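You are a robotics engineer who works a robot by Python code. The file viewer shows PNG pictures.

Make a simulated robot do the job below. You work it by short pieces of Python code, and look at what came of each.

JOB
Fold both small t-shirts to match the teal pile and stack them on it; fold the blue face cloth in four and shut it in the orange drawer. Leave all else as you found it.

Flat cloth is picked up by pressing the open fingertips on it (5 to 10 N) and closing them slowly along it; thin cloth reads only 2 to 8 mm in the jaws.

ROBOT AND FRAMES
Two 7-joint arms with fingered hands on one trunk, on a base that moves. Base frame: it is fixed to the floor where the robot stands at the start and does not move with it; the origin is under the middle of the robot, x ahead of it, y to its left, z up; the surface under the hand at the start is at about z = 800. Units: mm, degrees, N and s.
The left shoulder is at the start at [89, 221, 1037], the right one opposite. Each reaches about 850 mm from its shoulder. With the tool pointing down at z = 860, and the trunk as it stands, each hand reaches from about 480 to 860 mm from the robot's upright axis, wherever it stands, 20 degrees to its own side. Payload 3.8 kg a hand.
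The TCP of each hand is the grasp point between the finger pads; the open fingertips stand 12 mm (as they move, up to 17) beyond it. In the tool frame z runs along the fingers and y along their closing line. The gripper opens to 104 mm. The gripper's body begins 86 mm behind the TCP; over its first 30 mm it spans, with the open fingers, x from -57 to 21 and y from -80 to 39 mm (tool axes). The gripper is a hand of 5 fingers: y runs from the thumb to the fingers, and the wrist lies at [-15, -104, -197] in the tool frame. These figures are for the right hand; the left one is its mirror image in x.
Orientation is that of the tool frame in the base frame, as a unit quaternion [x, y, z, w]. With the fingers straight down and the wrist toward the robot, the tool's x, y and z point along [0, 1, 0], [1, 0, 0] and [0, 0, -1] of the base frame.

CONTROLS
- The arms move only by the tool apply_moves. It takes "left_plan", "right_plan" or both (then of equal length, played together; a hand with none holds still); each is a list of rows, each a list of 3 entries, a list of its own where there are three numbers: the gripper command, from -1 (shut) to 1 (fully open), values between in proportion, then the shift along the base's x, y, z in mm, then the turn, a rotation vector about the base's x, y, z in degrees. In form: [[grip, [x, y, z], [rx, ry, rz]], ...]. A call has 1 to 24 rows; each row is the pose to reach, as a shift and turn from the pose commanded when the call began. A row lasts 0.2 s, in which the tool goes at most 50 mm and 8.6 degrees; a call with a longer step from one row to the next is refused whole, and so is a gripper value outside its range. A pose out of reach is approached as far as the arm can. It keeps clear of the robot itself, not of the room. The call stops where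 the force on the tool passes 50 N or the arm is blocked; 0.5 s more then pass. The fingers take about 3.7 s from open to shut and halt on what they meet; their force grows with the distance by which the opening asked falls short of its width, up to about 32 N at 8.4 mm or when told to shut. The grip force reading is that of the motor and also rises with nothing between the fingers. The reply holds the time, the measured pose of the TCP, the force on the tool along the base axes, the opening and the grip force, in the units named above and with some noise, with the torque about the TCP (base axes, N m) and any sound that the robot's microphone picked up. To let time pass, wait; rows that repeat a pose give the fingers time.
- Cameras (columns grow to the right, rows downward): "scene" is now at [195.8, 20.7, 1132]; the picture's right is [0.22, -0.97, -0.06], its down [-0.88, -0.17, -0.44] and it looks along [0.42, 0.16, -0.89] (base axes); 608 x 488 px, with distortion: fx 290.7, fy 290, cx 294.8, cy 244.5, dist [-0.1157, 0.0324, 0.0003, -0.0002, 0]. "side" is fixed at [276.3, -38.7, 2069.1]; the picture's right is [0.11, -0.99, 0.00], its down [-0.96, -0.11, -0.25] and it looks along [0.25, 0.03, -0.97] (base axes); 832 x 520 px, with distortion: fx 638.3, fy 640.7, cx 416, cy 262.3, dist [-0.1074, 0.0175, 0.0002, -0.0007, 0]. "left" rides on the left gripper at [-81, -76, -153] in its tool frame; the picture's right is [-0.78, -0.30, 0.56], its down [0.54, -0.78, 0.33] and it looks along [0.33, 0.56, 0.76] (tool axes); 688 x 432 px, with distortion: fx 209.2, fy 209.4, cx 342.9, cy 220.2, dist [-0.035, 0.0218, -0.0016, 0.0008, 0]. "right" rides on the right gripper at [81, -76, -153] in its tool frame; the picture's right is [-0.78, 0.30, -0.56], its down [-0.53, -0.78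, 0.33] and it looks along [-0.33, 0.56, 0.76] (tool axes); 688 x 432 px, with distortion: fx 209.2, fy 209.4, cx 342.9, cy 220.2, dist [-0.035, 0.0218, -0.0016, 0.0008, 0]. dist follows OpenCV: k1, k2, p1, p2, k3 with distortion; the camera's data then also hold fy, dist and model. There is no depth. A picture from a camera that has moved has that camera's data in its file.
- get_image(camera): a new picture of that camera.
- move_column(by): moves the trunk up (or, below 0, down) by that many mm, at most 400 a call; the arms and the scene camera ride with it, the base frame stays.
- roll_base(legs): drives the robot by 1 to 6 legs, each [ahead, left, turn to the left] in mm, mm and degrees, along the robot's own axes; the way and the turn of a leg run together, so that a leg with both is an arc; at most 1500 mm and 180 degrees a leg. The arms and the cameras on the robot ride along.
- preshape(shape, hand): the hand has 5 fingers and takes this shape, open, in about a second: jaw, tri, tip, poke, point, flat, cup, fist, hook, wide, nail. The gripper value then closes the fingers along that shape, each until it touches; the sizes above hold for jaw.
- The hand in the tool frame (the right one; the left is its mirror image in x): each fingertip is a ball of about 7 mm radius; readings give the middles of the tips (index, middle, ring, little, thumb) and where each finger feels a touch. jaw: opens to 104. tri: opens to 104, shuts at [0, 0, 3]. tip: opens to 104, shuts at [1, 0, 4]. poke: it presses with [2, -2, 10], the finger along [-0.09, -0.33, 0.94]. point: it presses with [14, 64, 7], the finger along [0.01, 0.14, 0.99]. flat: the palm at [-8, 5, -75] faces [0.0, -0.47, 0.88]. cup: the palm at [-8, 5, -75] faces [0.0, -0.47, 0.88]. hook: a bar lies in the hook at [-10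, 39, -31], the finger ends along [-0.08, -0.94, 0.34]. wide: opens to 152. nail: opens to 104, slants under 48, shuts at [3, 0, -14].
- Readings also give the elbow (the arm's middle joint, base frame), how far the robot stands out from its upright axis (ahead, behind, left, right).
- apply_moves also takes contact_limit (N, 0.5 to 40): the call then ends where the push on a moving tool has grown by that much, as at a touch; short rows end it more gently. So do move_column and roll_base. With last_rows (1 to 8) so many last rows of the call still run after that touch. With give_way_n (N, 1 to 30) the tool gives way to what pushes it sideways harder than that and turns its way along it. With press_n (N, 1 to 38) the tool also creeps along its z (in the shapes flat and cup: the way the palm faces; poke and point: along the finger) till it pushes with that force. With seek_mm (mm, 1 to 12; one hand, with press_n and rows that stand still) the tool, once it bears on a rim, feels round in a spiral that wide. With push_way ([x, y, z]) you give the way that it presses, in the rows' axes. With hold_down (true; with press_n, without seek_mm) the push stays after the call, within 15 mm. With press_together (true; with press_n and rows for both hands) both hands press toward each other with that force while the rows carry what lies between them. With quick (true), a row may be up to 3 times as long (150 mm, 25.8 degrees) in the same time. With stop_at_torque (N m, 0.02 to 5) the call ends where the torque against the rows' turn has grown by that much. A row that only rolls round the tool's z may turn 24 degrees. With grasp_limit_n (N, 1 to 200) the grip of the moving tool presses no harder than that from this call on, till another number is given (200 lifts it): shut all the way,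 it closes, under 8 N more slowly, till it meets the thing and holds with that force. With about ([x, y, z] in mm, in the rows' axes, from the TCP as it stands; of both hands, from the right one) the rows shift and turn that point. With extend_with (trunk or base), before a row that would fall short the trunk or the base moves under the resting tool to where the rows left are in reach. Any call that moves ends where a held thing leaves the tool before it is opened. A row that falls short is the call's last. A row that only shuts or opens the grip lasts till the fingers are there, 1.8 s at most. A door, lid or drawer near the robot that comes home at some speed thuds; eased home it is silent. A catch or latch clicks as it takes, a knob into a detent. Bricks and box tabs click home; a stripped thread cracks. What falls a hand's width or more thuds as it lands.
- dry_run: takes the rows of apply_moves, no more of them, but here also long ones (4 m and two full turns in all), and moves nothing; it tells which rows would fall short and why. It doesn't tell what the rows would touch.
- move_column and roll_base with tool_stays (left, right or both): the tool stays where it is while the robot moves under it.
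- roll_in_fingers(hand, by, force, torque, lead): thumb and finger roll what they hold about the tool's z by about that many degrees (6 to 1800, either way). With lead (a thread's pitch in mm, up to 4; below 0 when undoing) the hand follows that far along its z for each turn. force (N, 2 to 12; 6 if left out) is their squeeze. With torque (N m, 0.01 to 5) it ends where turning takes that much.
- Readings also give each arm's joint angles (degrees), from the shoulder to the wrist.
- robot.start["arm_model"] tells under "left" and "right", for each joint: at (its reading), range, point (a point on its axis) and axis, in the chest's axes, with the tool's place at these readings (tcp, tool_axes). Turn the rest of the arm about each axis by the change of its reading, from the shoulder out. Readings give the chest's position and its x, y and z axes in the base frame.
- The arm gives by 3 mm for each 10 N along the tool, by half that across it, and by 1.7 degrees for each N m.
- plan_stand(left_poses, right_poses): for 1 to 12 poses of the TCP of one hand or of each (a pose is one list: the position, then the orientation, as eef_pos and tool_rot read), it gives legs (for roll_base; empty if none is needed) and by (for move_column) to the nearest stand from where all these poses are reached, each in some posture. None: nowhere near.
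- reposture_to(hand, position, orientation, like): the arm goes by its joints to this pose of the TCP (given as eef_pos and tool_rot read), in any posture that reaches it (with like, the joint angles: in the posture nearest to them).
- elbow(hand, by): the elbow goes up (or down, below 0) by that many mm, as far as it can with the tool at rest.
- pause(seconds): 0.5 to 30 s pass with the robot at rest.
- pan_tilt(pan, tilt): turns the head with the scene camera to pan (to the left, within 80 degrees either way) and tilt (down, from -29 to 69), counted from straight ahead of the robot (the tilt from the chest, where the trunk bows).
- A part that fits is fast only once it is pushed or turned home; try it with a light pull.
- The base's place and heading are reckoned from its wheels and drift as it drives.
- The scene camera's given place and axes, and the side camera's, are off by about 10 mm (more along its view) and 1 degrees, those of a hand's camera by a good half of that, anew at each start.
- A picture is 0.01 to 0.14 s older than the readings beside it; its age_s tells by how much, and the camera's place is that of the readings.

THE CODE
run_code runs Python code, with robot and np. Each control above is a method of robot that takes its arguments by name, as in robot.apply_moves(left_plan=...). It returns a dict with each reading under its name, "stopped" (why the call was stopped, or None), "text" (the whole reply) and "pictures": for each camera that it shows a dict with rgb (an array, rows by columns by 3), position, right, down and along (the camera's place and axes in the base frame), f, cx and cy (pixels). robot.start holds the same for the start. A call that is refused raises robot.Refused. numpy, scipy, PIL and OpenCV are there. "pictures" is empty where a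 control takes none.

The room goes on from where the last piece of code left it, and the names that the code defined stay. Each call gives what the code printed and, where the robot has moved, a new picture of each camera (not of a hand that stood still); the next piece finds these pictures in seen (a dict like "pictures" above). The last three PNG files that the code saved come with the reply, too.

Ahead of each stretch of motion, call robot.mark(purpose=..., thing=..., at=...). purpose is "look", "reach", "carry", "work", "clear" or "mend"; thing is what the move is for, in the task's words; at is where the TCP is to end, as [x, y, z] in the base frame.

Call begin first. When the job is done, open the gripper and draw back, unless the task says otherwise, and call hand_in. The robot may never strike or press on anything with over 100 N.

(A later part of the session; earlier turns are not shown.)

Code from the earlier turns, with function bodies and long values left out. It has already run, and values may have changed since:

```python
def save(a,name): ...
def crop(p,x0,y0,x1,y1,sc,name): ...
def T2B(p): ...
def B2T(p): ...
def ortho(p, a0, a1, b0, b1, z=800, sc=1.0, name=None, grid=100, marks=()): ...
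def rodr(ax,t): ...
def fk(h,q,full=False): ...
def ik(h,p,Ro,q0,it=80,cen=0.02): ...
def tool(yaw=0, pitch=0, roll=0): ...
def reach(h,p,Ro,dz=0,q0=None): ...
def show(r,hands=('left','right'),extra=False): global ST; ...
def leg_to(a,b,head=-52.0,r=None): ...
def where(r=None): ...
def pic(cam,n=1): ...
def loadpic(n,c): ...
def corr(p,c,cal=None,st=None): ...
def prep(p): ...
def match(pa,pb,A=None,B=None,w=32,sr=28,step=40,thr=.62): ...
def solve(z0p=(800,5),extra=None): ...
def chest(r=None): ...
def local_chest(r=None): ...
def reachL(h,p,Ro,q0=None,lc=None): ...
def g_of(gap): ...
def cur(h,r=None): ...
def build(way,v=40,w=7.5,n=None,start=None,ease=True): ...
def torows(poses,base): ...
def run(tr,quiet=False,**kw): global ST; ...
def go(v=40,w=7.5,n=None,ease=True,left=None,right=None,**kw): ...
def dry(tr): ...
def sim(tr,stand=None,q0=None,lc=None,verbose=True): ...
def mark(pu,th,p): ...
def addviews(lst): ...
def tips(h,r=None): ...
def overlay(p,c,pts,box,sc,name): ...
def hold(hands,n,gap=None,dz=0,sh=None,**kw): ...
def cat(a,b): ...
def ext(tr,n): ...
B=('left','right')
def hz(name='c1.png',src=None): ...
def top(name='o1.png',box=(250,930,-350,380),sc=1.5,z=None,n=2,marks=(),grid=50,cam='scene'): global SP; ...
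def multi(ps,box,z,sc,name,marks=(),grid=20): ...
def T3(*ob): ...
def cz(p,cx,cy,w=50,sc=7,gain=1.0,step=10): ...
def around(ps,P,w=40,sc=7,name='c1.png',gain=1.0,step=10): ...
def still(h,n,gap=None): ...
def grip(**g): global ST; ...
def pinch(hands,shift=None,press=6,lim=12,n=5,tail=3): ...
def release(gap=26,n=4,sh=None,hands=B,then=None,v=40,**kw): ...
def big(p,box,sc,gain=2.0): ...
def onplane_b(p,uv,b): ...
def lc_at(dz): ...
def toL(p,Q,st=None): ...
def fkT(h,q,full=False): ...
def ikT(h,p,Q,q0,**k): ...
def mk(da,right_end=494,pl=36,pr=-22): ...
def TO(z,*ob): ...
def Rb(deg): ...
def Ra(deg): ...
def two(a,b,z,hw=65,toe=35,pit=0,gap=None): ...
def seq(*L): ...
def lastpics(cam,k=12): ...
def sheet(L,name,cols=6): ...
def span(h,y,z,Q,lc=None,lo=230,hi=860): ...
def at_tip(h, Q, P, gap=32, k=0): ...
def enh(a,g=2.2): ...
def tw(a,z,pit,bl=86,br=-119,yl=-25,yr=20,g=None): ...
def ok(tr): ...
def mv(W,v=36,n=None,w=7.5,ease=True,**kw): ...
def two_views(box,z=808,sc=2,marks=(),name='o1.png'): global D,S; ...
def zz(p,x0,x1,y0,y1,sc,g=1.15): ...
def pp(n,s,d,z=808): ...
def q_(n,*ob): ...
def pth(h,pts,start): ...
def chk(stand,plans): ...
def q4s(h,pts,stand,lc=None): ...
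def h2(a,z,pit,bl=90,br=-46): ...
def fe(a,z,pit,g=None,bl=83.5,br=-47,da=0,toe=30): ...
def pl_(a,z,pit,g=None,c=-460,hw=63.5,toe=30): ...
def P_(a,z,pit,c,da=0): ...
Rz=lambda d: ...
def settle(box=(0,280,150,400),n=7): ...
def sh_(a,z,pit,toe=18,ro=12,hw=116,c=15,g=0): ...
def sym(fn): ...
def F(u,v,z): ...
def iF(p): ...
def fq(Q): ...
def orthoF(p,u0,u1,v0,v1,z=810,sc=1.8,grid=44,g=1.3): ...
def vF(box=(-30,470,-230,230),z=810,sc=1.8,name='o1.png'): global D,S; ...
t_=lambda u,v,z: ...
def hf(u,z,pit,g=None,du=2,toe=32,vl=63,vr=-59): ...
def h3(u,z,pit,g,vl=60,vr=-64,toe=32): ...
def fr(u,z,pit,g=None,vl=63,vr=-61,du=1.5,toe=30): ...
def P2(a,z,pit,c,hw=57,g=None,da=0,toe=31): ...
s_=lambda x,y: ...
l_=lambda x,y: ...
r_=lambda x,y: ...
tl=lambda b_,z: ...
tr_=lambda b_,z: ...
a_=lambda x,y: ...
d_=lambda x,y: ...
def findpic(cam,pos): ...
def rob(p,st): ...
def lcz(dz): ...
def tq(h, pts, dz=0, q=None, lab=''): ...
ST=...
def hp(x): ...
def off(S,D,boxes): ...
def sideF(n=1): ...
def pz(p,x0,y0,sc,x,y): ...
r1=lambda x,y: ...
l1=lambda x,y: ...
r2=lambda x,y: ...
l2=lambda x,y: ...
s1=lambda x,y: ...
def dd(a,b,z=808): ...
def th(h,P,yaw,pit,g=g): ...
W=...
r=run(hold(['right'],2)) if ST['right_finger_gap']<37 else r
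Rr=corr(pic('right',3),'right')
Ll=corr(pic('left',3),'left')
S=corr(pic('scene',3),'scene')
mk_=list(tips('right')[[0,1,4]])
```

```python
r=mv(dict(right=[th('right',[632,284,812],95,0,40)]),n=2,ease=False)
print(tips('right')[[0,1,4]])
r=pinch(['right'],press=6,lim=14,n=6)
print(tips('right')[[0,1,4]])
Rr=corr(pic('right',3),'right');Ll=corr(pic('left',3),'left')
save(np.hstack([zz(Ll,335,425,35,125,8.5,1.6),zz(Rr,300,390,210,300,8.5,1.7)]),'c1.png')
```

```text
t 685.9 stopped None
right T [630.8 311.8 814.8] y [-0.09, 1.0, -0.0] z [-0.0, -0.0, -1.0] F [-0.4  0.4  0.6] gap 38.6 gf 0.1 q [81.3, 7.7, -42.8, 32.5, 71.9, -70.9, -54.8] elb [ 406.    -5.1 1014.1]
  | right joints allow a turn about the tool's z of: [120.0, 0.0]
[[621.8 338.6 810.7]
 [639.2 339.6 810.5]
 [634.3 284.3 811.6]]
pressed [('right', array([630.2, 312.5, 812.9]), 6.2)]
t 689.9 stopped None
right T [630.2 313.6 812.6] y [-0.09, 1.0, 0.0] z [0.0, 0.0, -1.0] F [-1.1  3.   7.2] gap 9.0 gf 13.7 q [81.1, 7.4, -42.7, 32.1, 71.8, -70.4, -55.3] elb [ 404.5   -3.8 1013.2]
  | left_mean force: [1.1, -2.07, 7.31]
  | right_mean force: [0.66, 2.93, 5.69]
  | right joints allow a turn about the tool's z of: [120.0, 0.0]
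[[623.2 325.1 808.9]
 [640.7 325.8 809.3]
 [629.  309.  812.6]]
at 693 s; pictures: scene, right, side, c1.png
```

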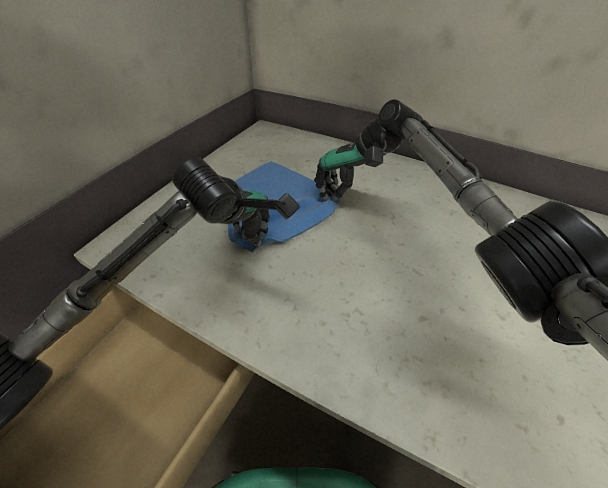

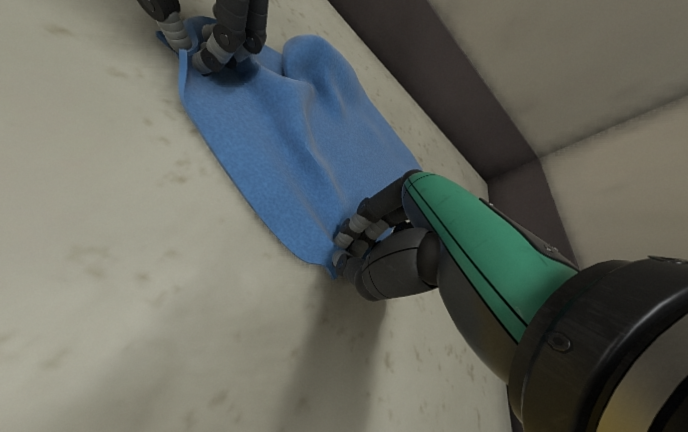

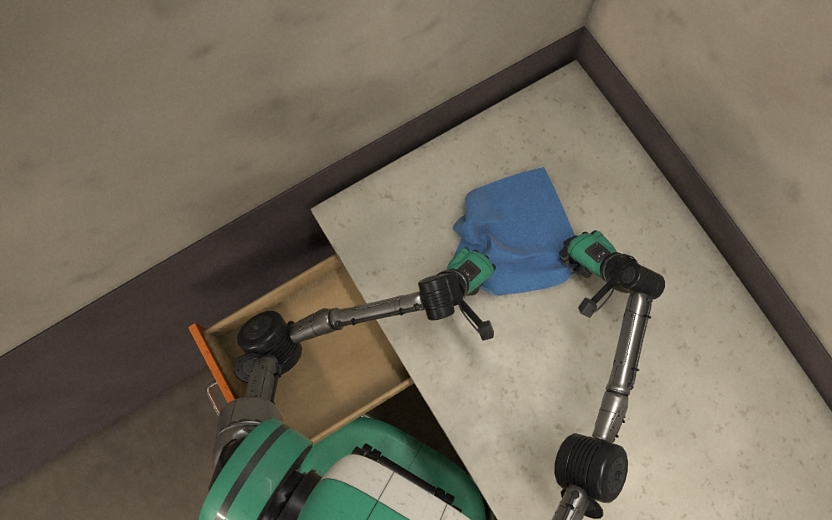

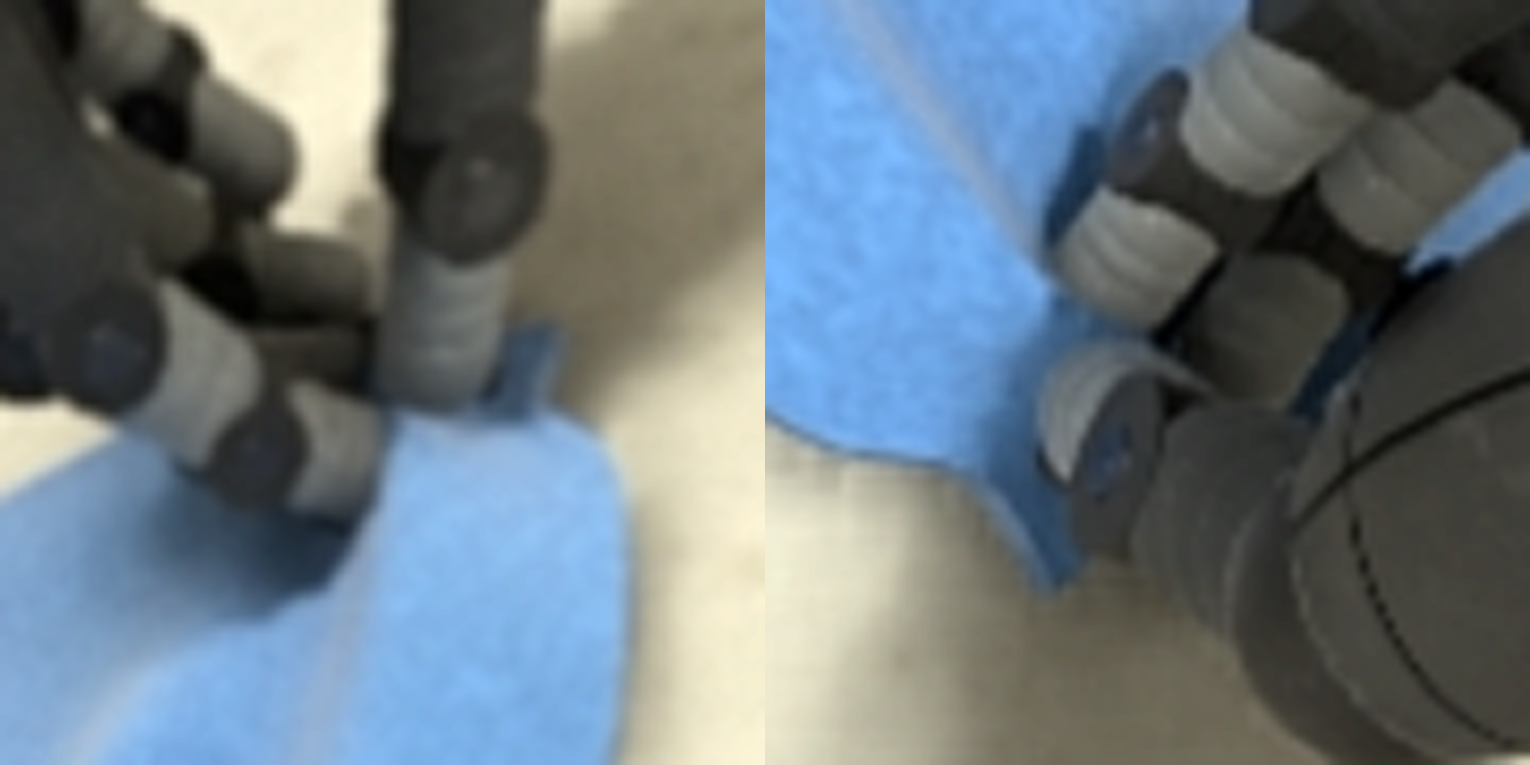

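```python
FO=np.array([-18.6,33.4,0]);FA=29.8
def HP(c,ang,z,pit,span,toe=(50,25),g=None,du=0):
    # c: centre (robot frame), ang: way the hands face, hands to either side
    u=np.array([np.cos(np.radians(ang)),np.sin(np.radians(ang))]);v=np.array([-u[1],u[0]]);c=np.array(c,float)
    pl=c+v*span/2-u*du;pr=c-v*span/2+u*du
    return dict(left=(F(*pl,z),fq(Rz(ang)@Rb(pit)@tool(-toe[0])),g),right=(F(*pr,z),fq(Rz(ang)@Rb(pit)@tool(toe[1])),g))
pl,pr=iF(cur('left')[0]),iF(cur('right')[0]);c0=(pl+pr)[:2]/2;print(pl,pr,c0,np.degrees(np.arctan2(*(pl-pr)[[1,0]]))-90,np.linalg.norm(pl-pr))
W=seq(HP(c0,40,828,2,207,(51,25)),HP(c0+[-12,-10],38,890,16,206,(48,27)))
tr=build(W,n=7);sim(tr)
mark('carry','blue face cloth',W['right'][-1][0])
if ok(tr): r=run(tr,grasp_limit_n=20)
for h in B: print(h,tips(h)[[0,1,4]])
Rr=corr(pic('right',3),'right');Ll=corr(pic('left',3),'left');S=corr(pic('scene',3),'scene')
save(np.hstack([zz(Ll,280,420,190,330,5.6,1.4),zz(Rr,270,410,190,330,5.6,1.4)]),'c1.png')
```

```text
[567.8  80.8 813. ] [702.2 -79.3 812.6] [635.    0.8] 40.01262954351566 209.03475787533523
left bad [] of 7 elbow min 937 margin 28 q [ 86.  39. -79. 116.  32. -84.  61.]
right bad [] of 7 elbow min 979 margin 33 q [ 72.  25. -42.  67.  80. -64. -46.]
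t 696.5 stopped None
left T [430.3 374.4 885.6] y [0.93, 0.32, 0.17] z [0.09, 0.25, -0.96] F [-0.1 -0.3 -0.8] gap 4.2 gf 19.9 q [58.3, 28.1, -50.2, 115.5, 15.3, -93.6, 39.8] elb [ 55.  462.1 925.1]
right T [622.9 294.3 885.3] y [-0.09, 0.97, 0.24] z [0.11, 0.25, -0.96] F [-1.1  1.1 -0.6] gap 2.8 gf 19.5 q [68.5, 22.5, -35.2, 67.8, 74.0, -67.1, -46.8] elb [412.  -89.8 964.1]
  | left joints allow a turn about the tool's z of: [220.0, -40.0]
  | right joints allow a turn about the tool's z of: [170.0, -40.0]
left [[442.6 373.9 882.6]
 [436.5 389.1 886.3]
 [425.7 373.3 883.6]]
right [[617.3 305.4 881.8]
 [633.8 304.7 884.2]
 [622.4 292.  883.8]]
at 701 s; pictures: scene, right, left, side, c1.png
```

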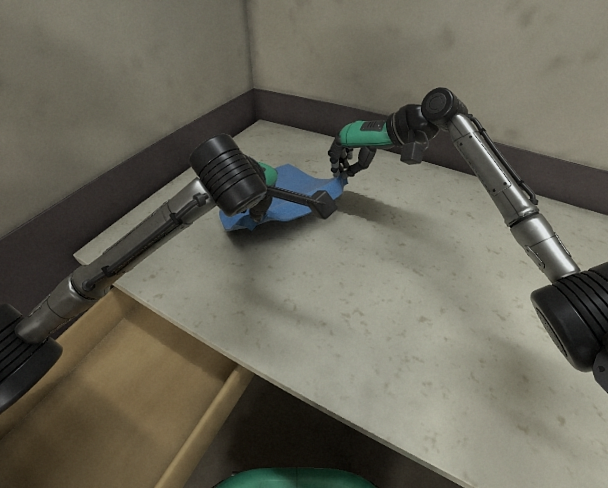

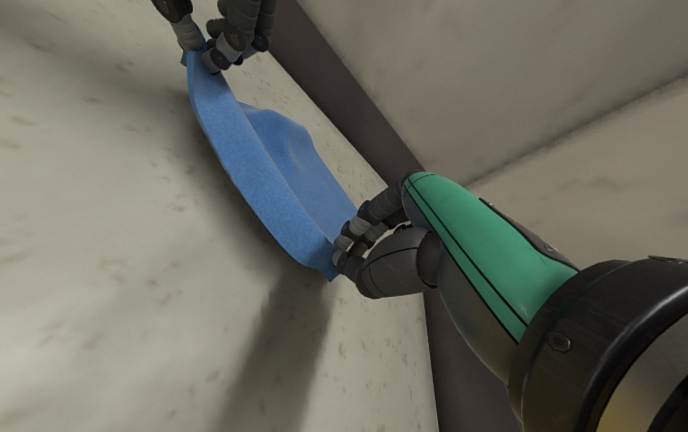

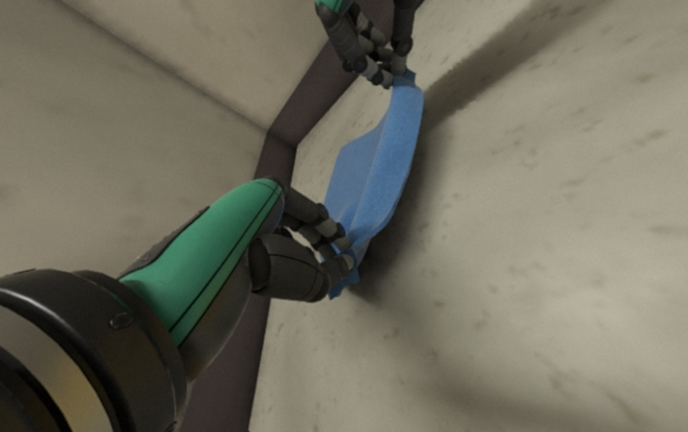

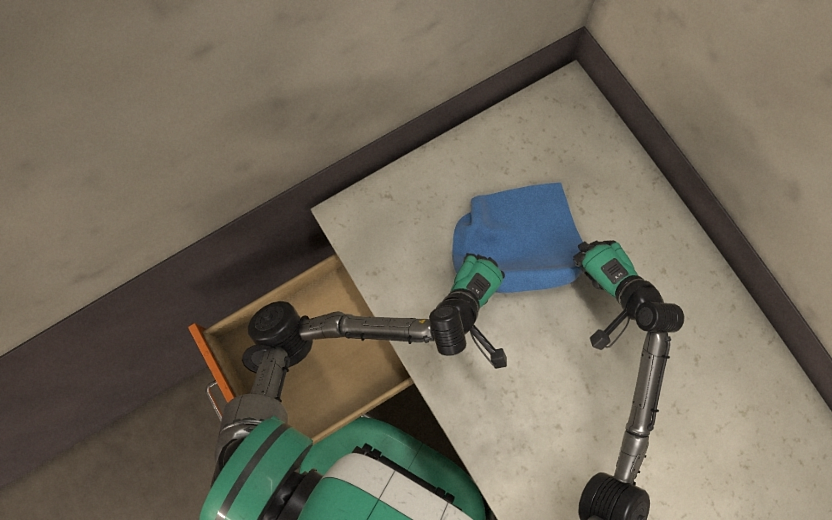

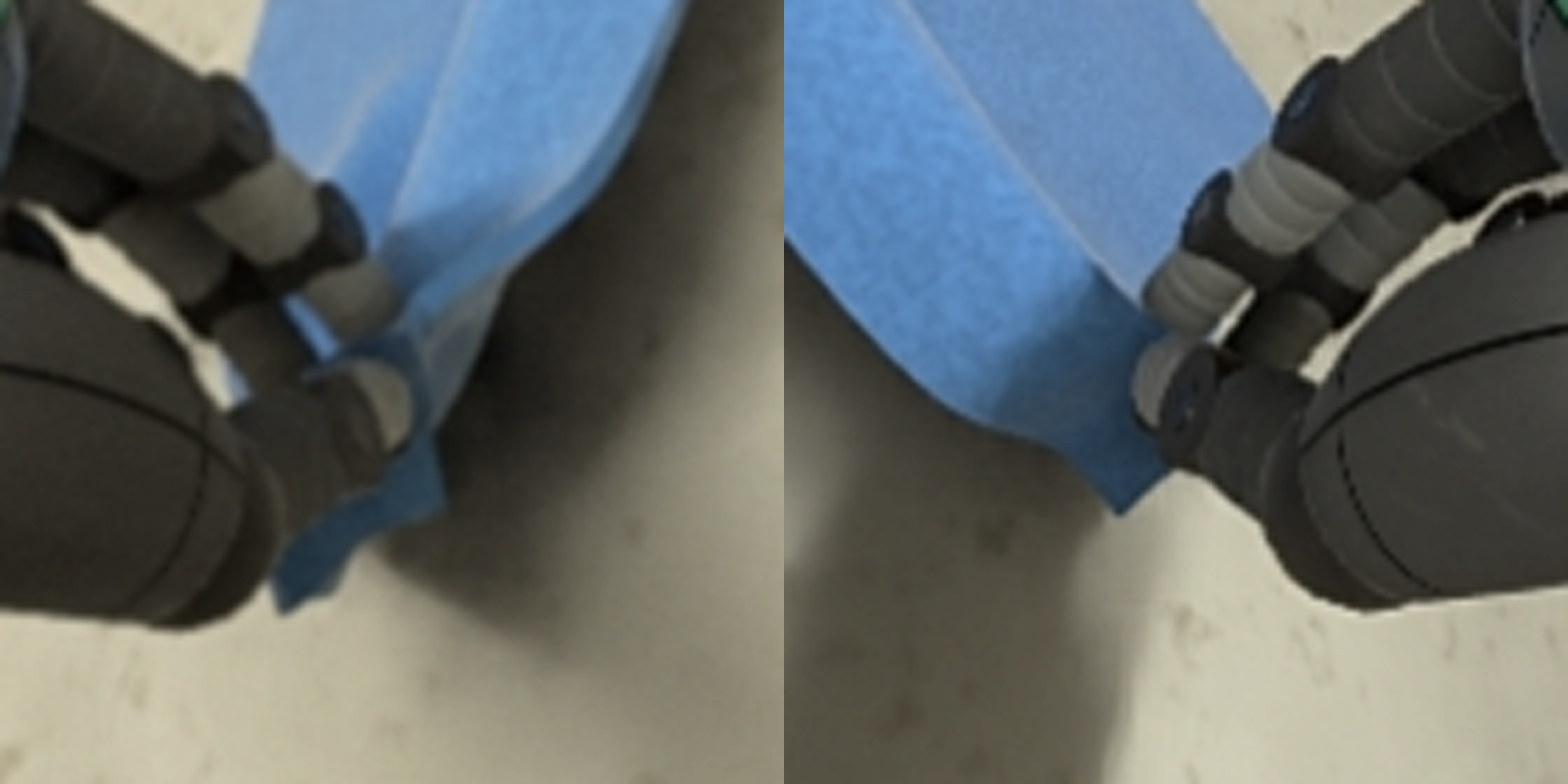

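```python
CC=np.array([565,10.]);AN=20;uu=np.array([np.cos(np.radians(AN)),np.sin(np.radians(AN))])
W=seq(HP([575,-18],31,990,30,211,(46,29)),HP(CC-85*uu,AN,1088,42,217,(43,32)))
tr=build(W,v=32);sim(tr)
mark('carry','blue face cloth',W['right'][-1][0])
if ok(tr): r=run(tr)
Rr=corr(pic('right',2),'right');Ll=corr(pic('left',2),'left');S=corr(pic('scene',3),'scene')
save(zz(S,130,450,10,300,3.4,1.3),'c1.png')
```

```text
left bad [(8, 3), (9, 7)] of 10 elbow min 968 margin 0 q [123.  49. -83. 144.  45. -92.  60.]
right bad [] of 10 elbow min 959 margin 13 q [ 52.  53. -17. 131.  64. -57.  -4.]
left hand would fall short: row 9, 10 (row 9: joint 4 at its end (1 is at the shoulder); short by 9.0 mm and 1.0 degrees; the last pose is in reach with the trunk moved by -150.0 mm; with extend_with the robot looks for a place from which the rows are in reach)
left fingertips at the last pose, as now bent (base frame): [[466.0, -70.0, 1087.0], [474.0, -56.0, 1095.0], [477.0, -40.0, 1102.0], [479.0, -31.0, 1120.0], [459.0, -55.0, 1085.0]]
right fingertips at the last pose, as now bent (base frame): [[461.0, -264.0, 1089.0], [465.0, -279.0, 1094.0], [465.0, -295.0, 1099.0], [463.0, -308.0, 1115.0], [451.0, -274.0, 1085.0]]
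at 702 s; pictures: scene, side, c1.png
```

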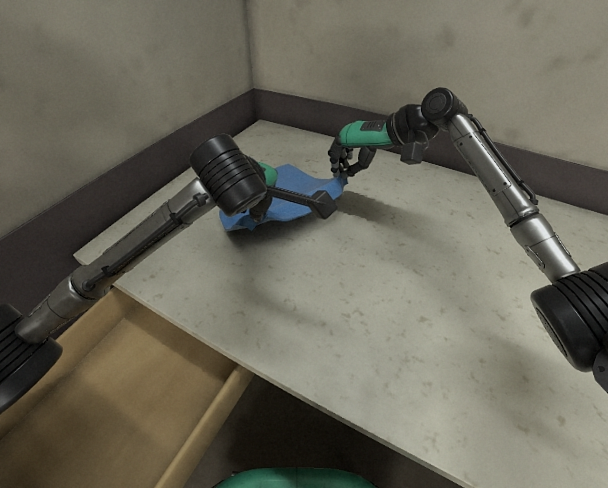

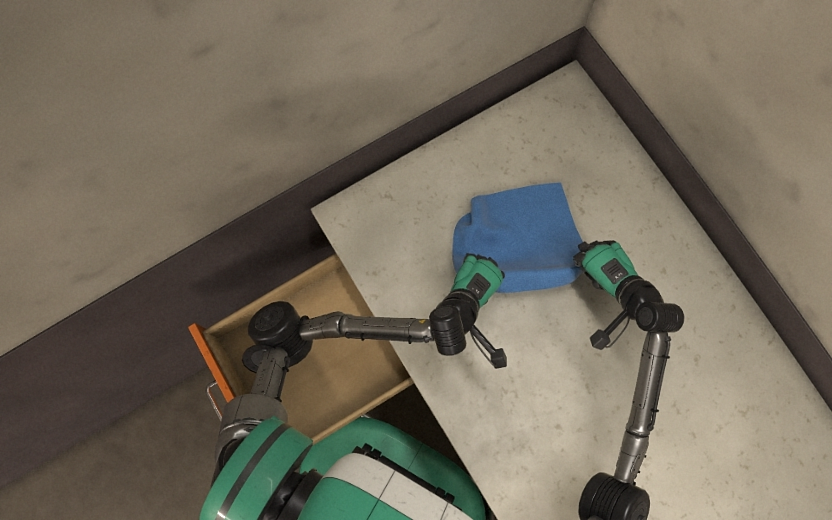

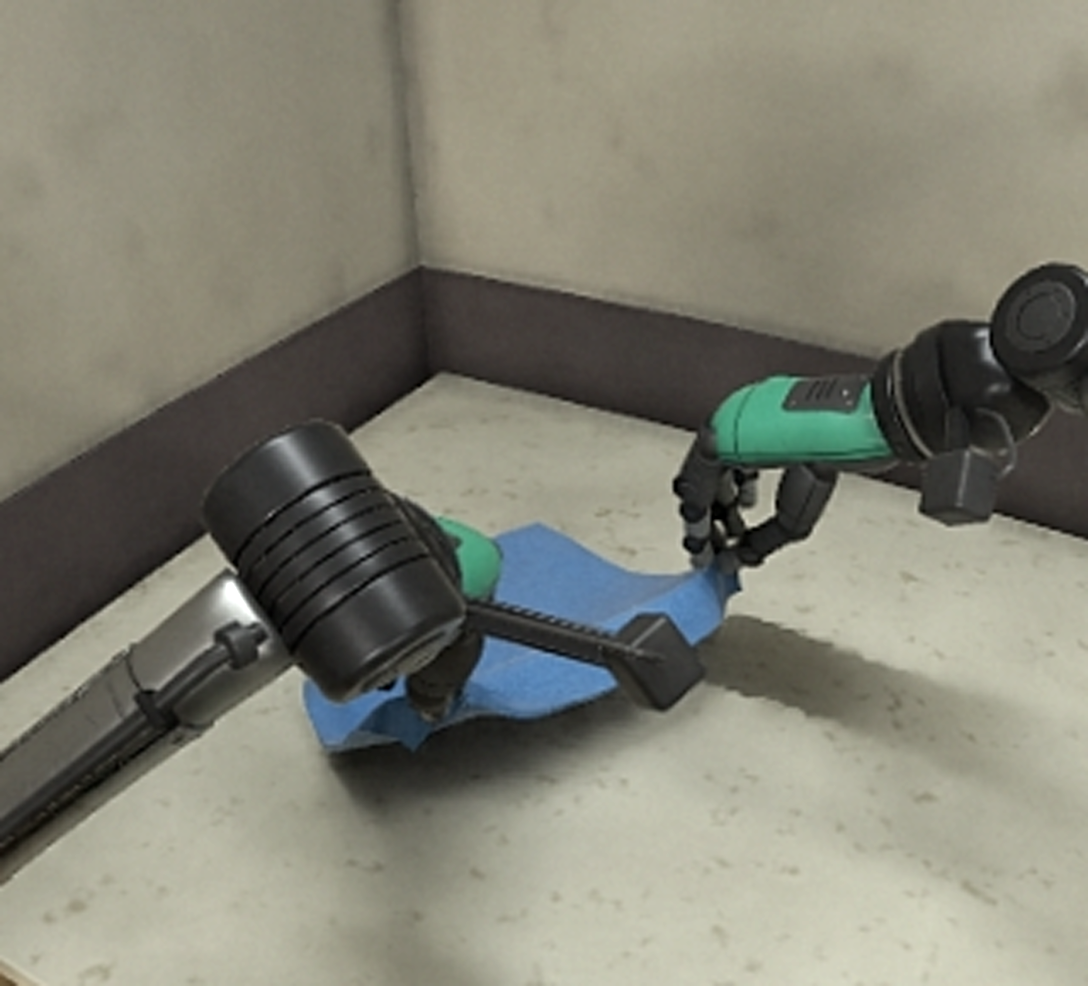

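```python
CC=np.array([610,0.]);AN=12;uu=np.array([np.cos(np.radians(AN)),np.sin(np.radians(AN))])
W=seq(HP([585,-16],27,990,28,211,(46,29)),HP(CC-85*uu,AN,1088,38,217,(43,33)))
tr=build(W,v=32);sim(tr)
mark('carry','blue face cloth',W['right'][-1][0])
if ok(tr): r=run(tr)
Rr=corr(pic('right',2),'right');Ll=corr(pic('left',2),'left');S=corr(pic('scene',3),'scene')
save(zz(S,130,450,10,300,3.4,1.3),'c1.png')
```

```text
left bad [] of 9 elbow min 968 margin 7 q [106.  56. -72. 137.  44. -76.  43.]
right bad [] of 9 elbow min 963 margin 17 q [ 65.  54. -30. 127.  57. -61.   7.]
t 704.8 stopped None
left T [ 375.6  361.  1087. ] y [0.88, -0.13, 0.45] z [0.46, 0.41, -0.79] F [-0.4 -1.3 -1.2] gap 3.1 gf 20.1 q [70.0, 38.2, -36.8, 137.2, 31.0, -92.5, 21.7] elb [ 38.6 509.3 991. ]
right T [ 518.5  198.8 1087.9] y [0.13, 0.85, 0.52] z [0.45, 0.41, -0.79] F [-1.7  1.6 -0.3] gap 2.5 gf 20.4 q [57.7, 44.7, -20.5, 127.1, 54.2, -68.0, 0.9] elb [ 400.9 -212.9  968. ]
  | left joints allow a turn about the tool's z of: [220.0, -40.0]
  | right joints allow a turn about the tool's z of: [80.0, -190.0]
at 706 s; pictures: scene, right, left, side, c1.png
```

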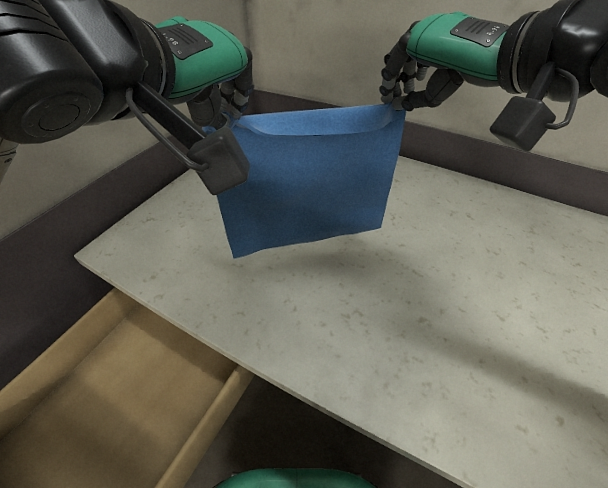

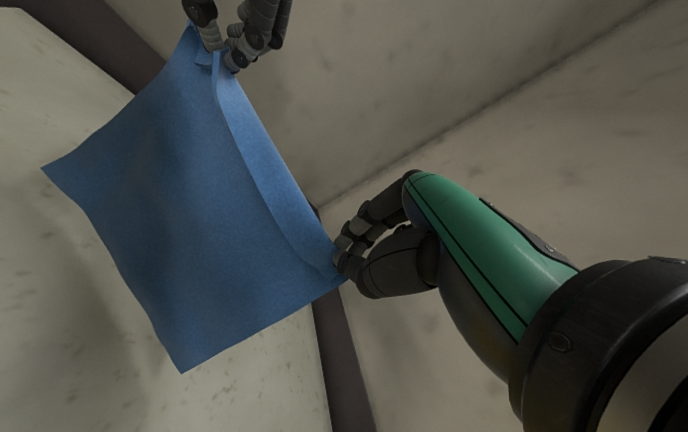

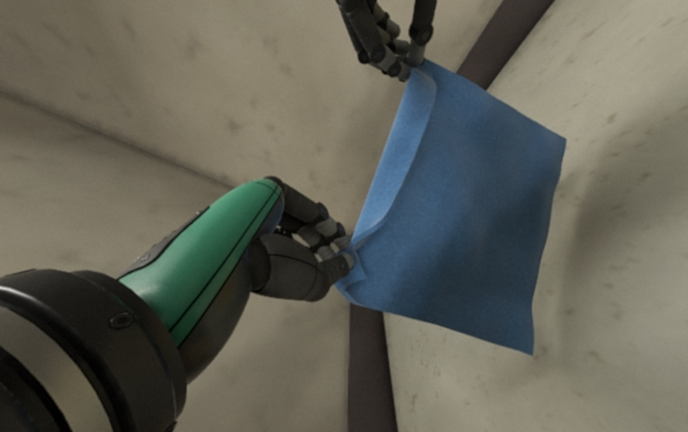

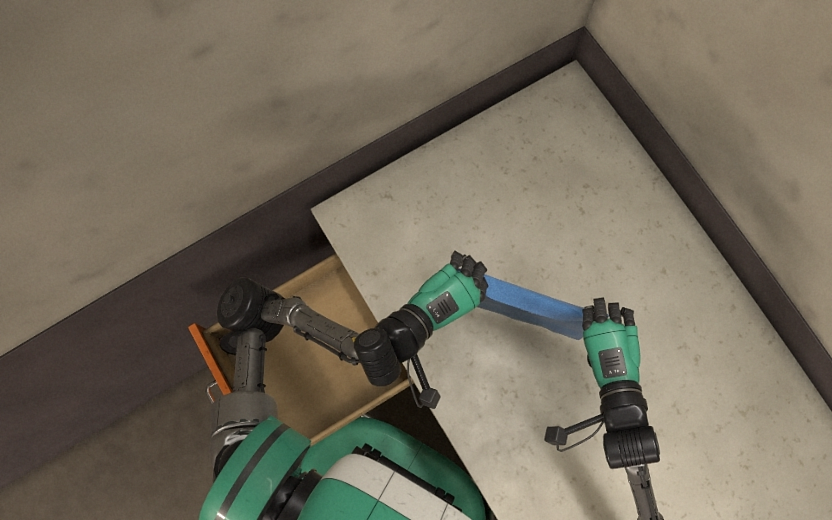

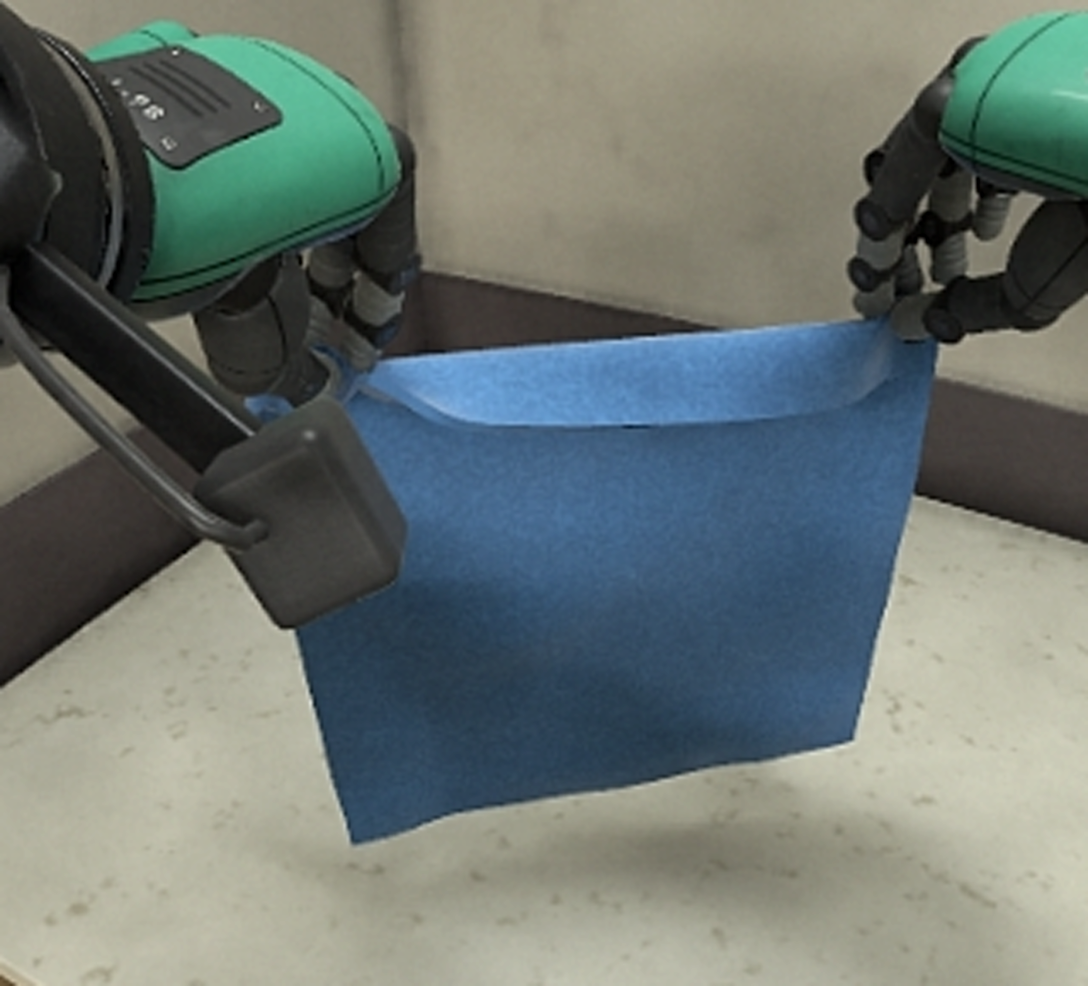

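```python
RO=np.array([-18.6,33.4,0]);RA=29.8
FO=RO+Rz(RA)@np.r_[CC,0];FA=RA+AN;print(FO,FA)
def qf(n,*ob):
    X,e=T3(*ob);print(n,iF(X),e);return iF(X)
s1=lambda x,y:pz(S,130,10,3.4,x,y)
BL=qf('BL',s1(352,845),(Rr,(40.5,168)),(Ll,(533,354.5)))
BR=qf('BR',s1(853,741),(Rr,(181.5,373.5)),(Ll,(566.5,139)))
print(np.linalg.norm(BL-BR))
qf('margin L',s1(470,425),(Rr,(217,105)),(Ll,(389,212)))
qf('corner L',(Rr,(194,63)),(Ll,(366,283)))
for h in B: print(h,iF(cur(h)[0]))
save(np.hstack([zz(Ll,290,400,210,320,7,1.4),zz(Rr,280,390,200,310,7,1.4)]),'c1.png')
```

```text
[510.7 336.6   0. ] 41.8
BL [-91.8 130.6 844.6] [1.2, 0.2, 1.1]
BR [ -82.2 -138.2  857.8] [0.6, 0.4, 0.4]
269.2950797916664
margin L [-101.4   56.2 1063.6] [2.8, 1.4, 2.3]
corner L [ -82.4  119.2 1053.2] [0.0, 0.0]
left [ -84.5  108.3 1087. ]
right [ -86.  -107.9 1087.9]
at 706 s; pictures: c1.png
```

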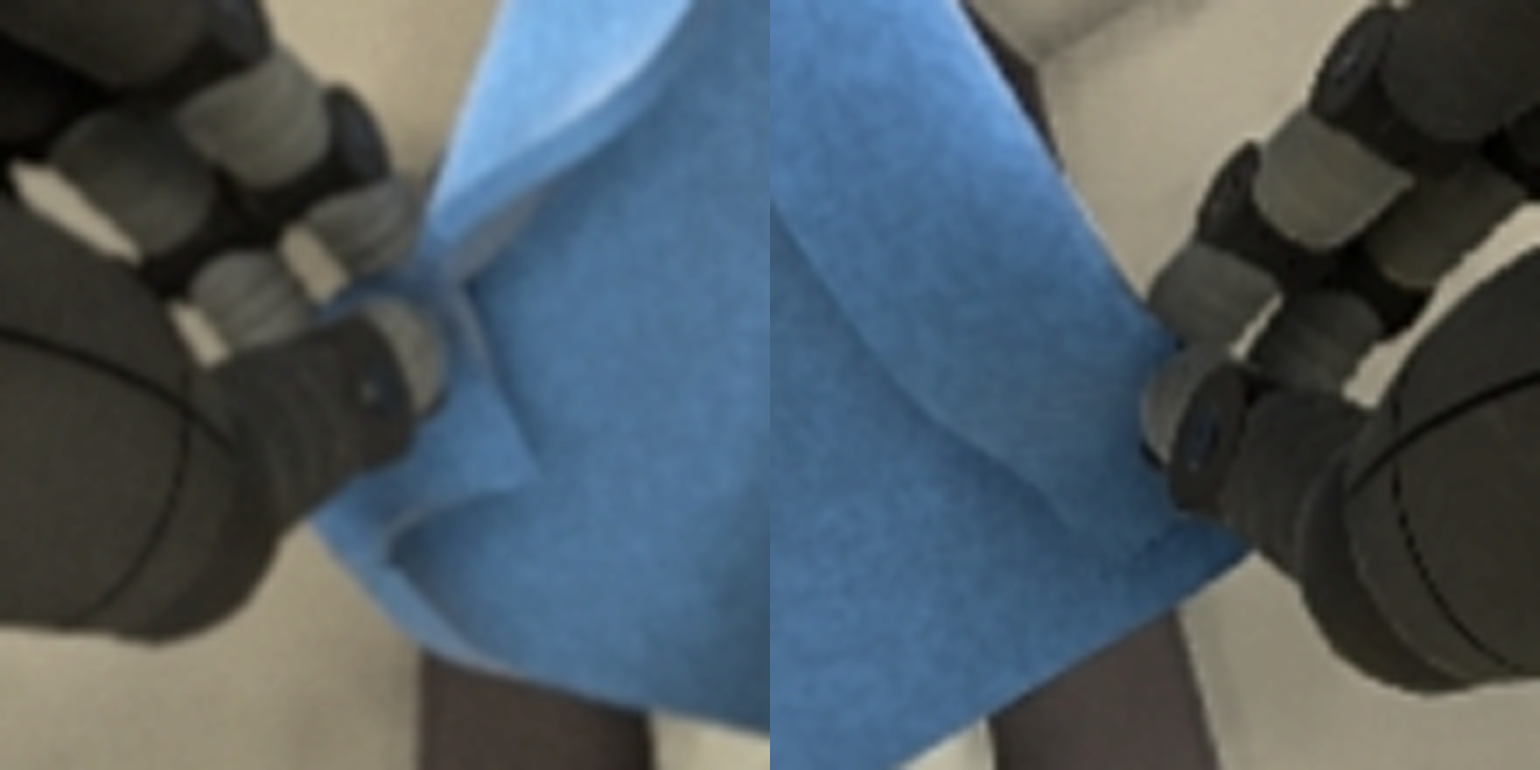

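```python
def H1(u,z,pit,du=0,dz=0,vl=108,vr=-108,toe=(43,33),g=None):
    return dict(left=(F(u,vl,z),fq(Rb(pit)@tool(-toe[0])),g),right=(F(u+du,vr,z+dz),fq(Rb(pit)@tool(toe[1])),g))
W=seq(H1(-78,1048,35,dz=-10),H1(-38,1022,32,dz=-10),H1(15,968,27,dz=-10),H1(56,926,22,dz=-10))
tr=build(W,v=18);sim(tr)
mark('work','blue face cloth',W['right'][-1][0])
if ok(tr): r=run(tr)
Rr=corr(pic('right',2),'right');Ll=corr(pic('left',2),'left');S=corr(pic('scene',3),'scene');D=sideF(2)
save(np.hstack([orthoF(p,-140,160,-200,200,z=806,sc=2,grid=50) for p in(S,D)]),'o1.png')
```

```text
left bad [] of 15 elbow min 1040 margin 7 q [ 84.  48. -71. 104.  44. -55.  27.]
right bad [] of 15 elbow min 965 margin 17 q [ 67.  32. -44.  87.  55. -54. -12.]
t 709.9 stopped None
left T [480.6 454.2 926.6] y [0.96, -0.06, 0.27] z [0.28, 0.25, -0.93] F [-0.6 -1.1 -0.7] gap 2.8 gf 19.8 q [60.6, 35.5, -40.4, 104.4, 35.4, -67.8, 9.9] elb [ 31.7 490.5 950.1]
right T [624.8 293.9 916.4] y [0.21, 0.93, 0.31] z [0.28, 0.25, -0.93] F [-1.3  1.   0. ] gap 2.5 gf 20.1 q [63.1, 27.3, -36.9, 86.7, 51.8, -58.5, -15.9] elb [ 405.  -119.8  948.9]
  | left joints allow a turn about the tool's z of: [170.0, -130.0]
  | right joints allow a turn about the tool's z of: [160.0, -80.0]
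at 715 s; pictures: scene, right, left, side, o1.png
```

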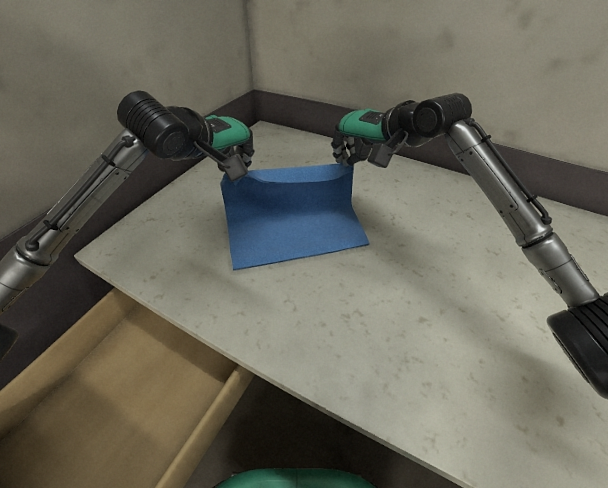

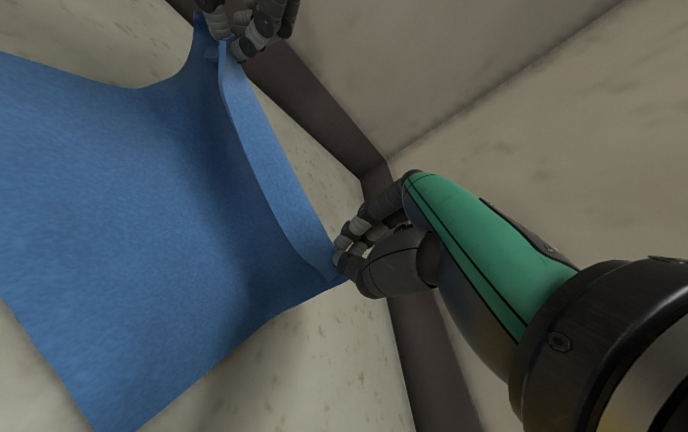

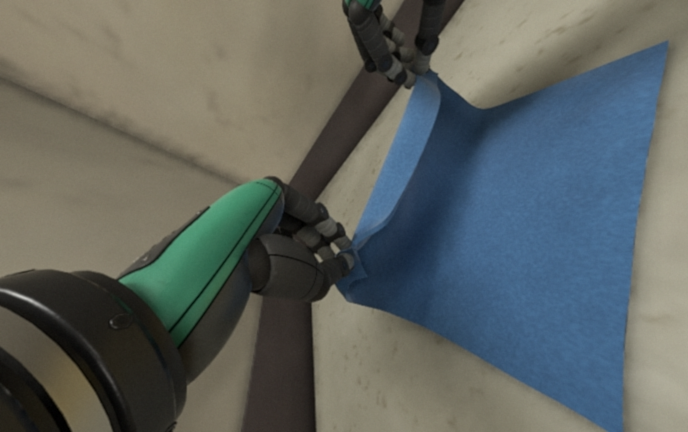

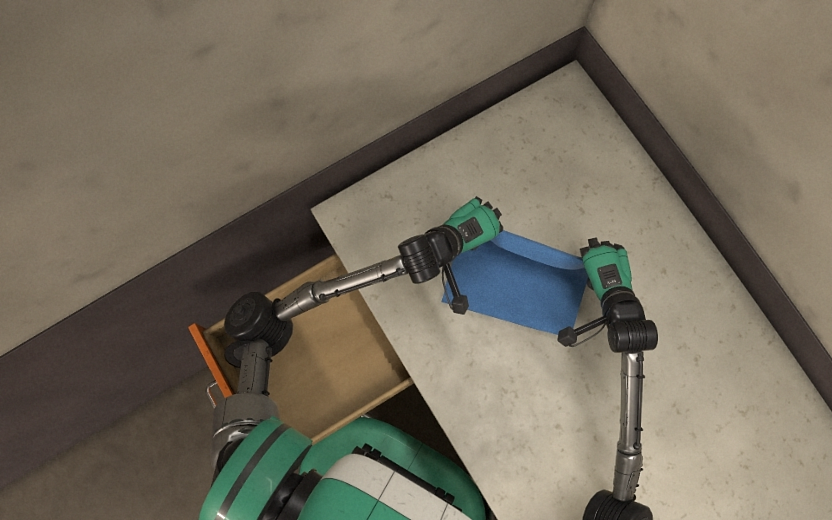

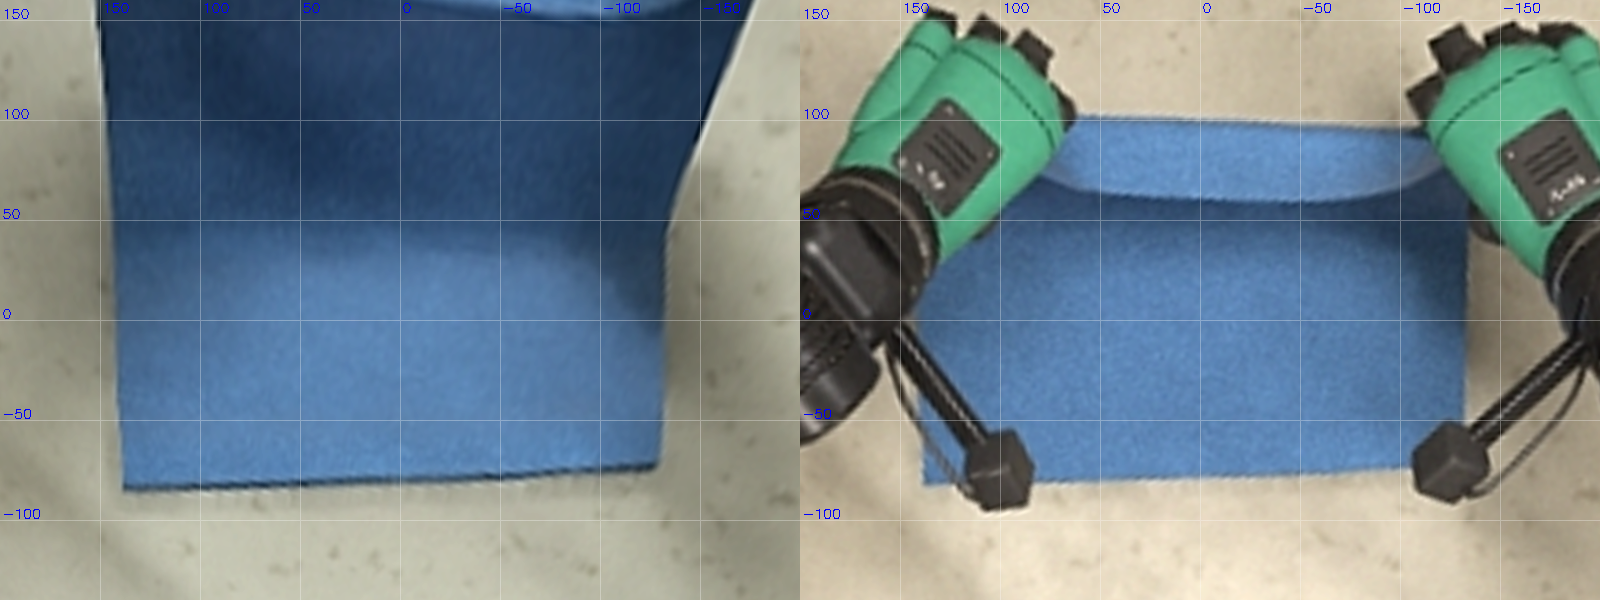

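```python
k=dict(vl=105,vr=-111)
W=seq(H1(12,916,24,du=8,dz=-6,vl=107,vr=-109),H1(-34,888,24,du=16,dz=-3,**k),H1(-60,848,20,du=22,dz=0,**k))
tr=build(W,v=18);sim(tr)
mark('work','blue face cloth',F(-38,-111,820))
if ok(tr): r=run(tr)
Rr=corr(pic('right',3),'right');Ll=corr(pic('left',3),'left');S=corr(pic('scene',3),'scene');D=sideF(2)
save(np.hstack([orthoF(p,-140,160,-200,200,z=806,sc=2,grid=50) for p in(S,D)]),'o1.png')
save(np.hstack([zz(Ll,280,450,160,330,4.6,1.4),zz(Rr,230,400,160,330,4.6,1.4)]),'c1.png')
```

```text
left bad [] of 10 elbow min 940 margin 18 q [ 50.  47. -51. 126.  24. -66.  30.]
right bad [] of 10 elbow min 916 margin 36 q [ 45.  41. -35. 108.  49. -54.  -7.]
t 718.7 stopped None
left T [395.6 374.5 848.3] y [0.97, -0.05, 0.25] z [0.26, 0.23, -0.94] F [ 0.1 -1.1 -0.6] gap 2.8 gf 20.2 q [43.5, 43.1, -44.1, 126.0, 22.1, -69.1, 24.5] elb [-39.8 485.3 913.2]
right T [555.9 228.1 847.9] y [0.23, 0.93, 0.29] z [0.25, 0.23, -0.94] F [-1.1  1.1  0. ] gap 2.5 gf 19.7 q [44.4, 39.7, -33.9, 108.2, 48.1, -55.6, -7.6] elb [ 366.4 -204.9  911.1]
  | left joints allow a turn about the tool's z of: [220.0, -110.0]
  | right joints allow a turn about the tool's z of: [140.0, -180.0]
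at 719 s; pictures: scene, right, left, side, o1.png, c1.png
```

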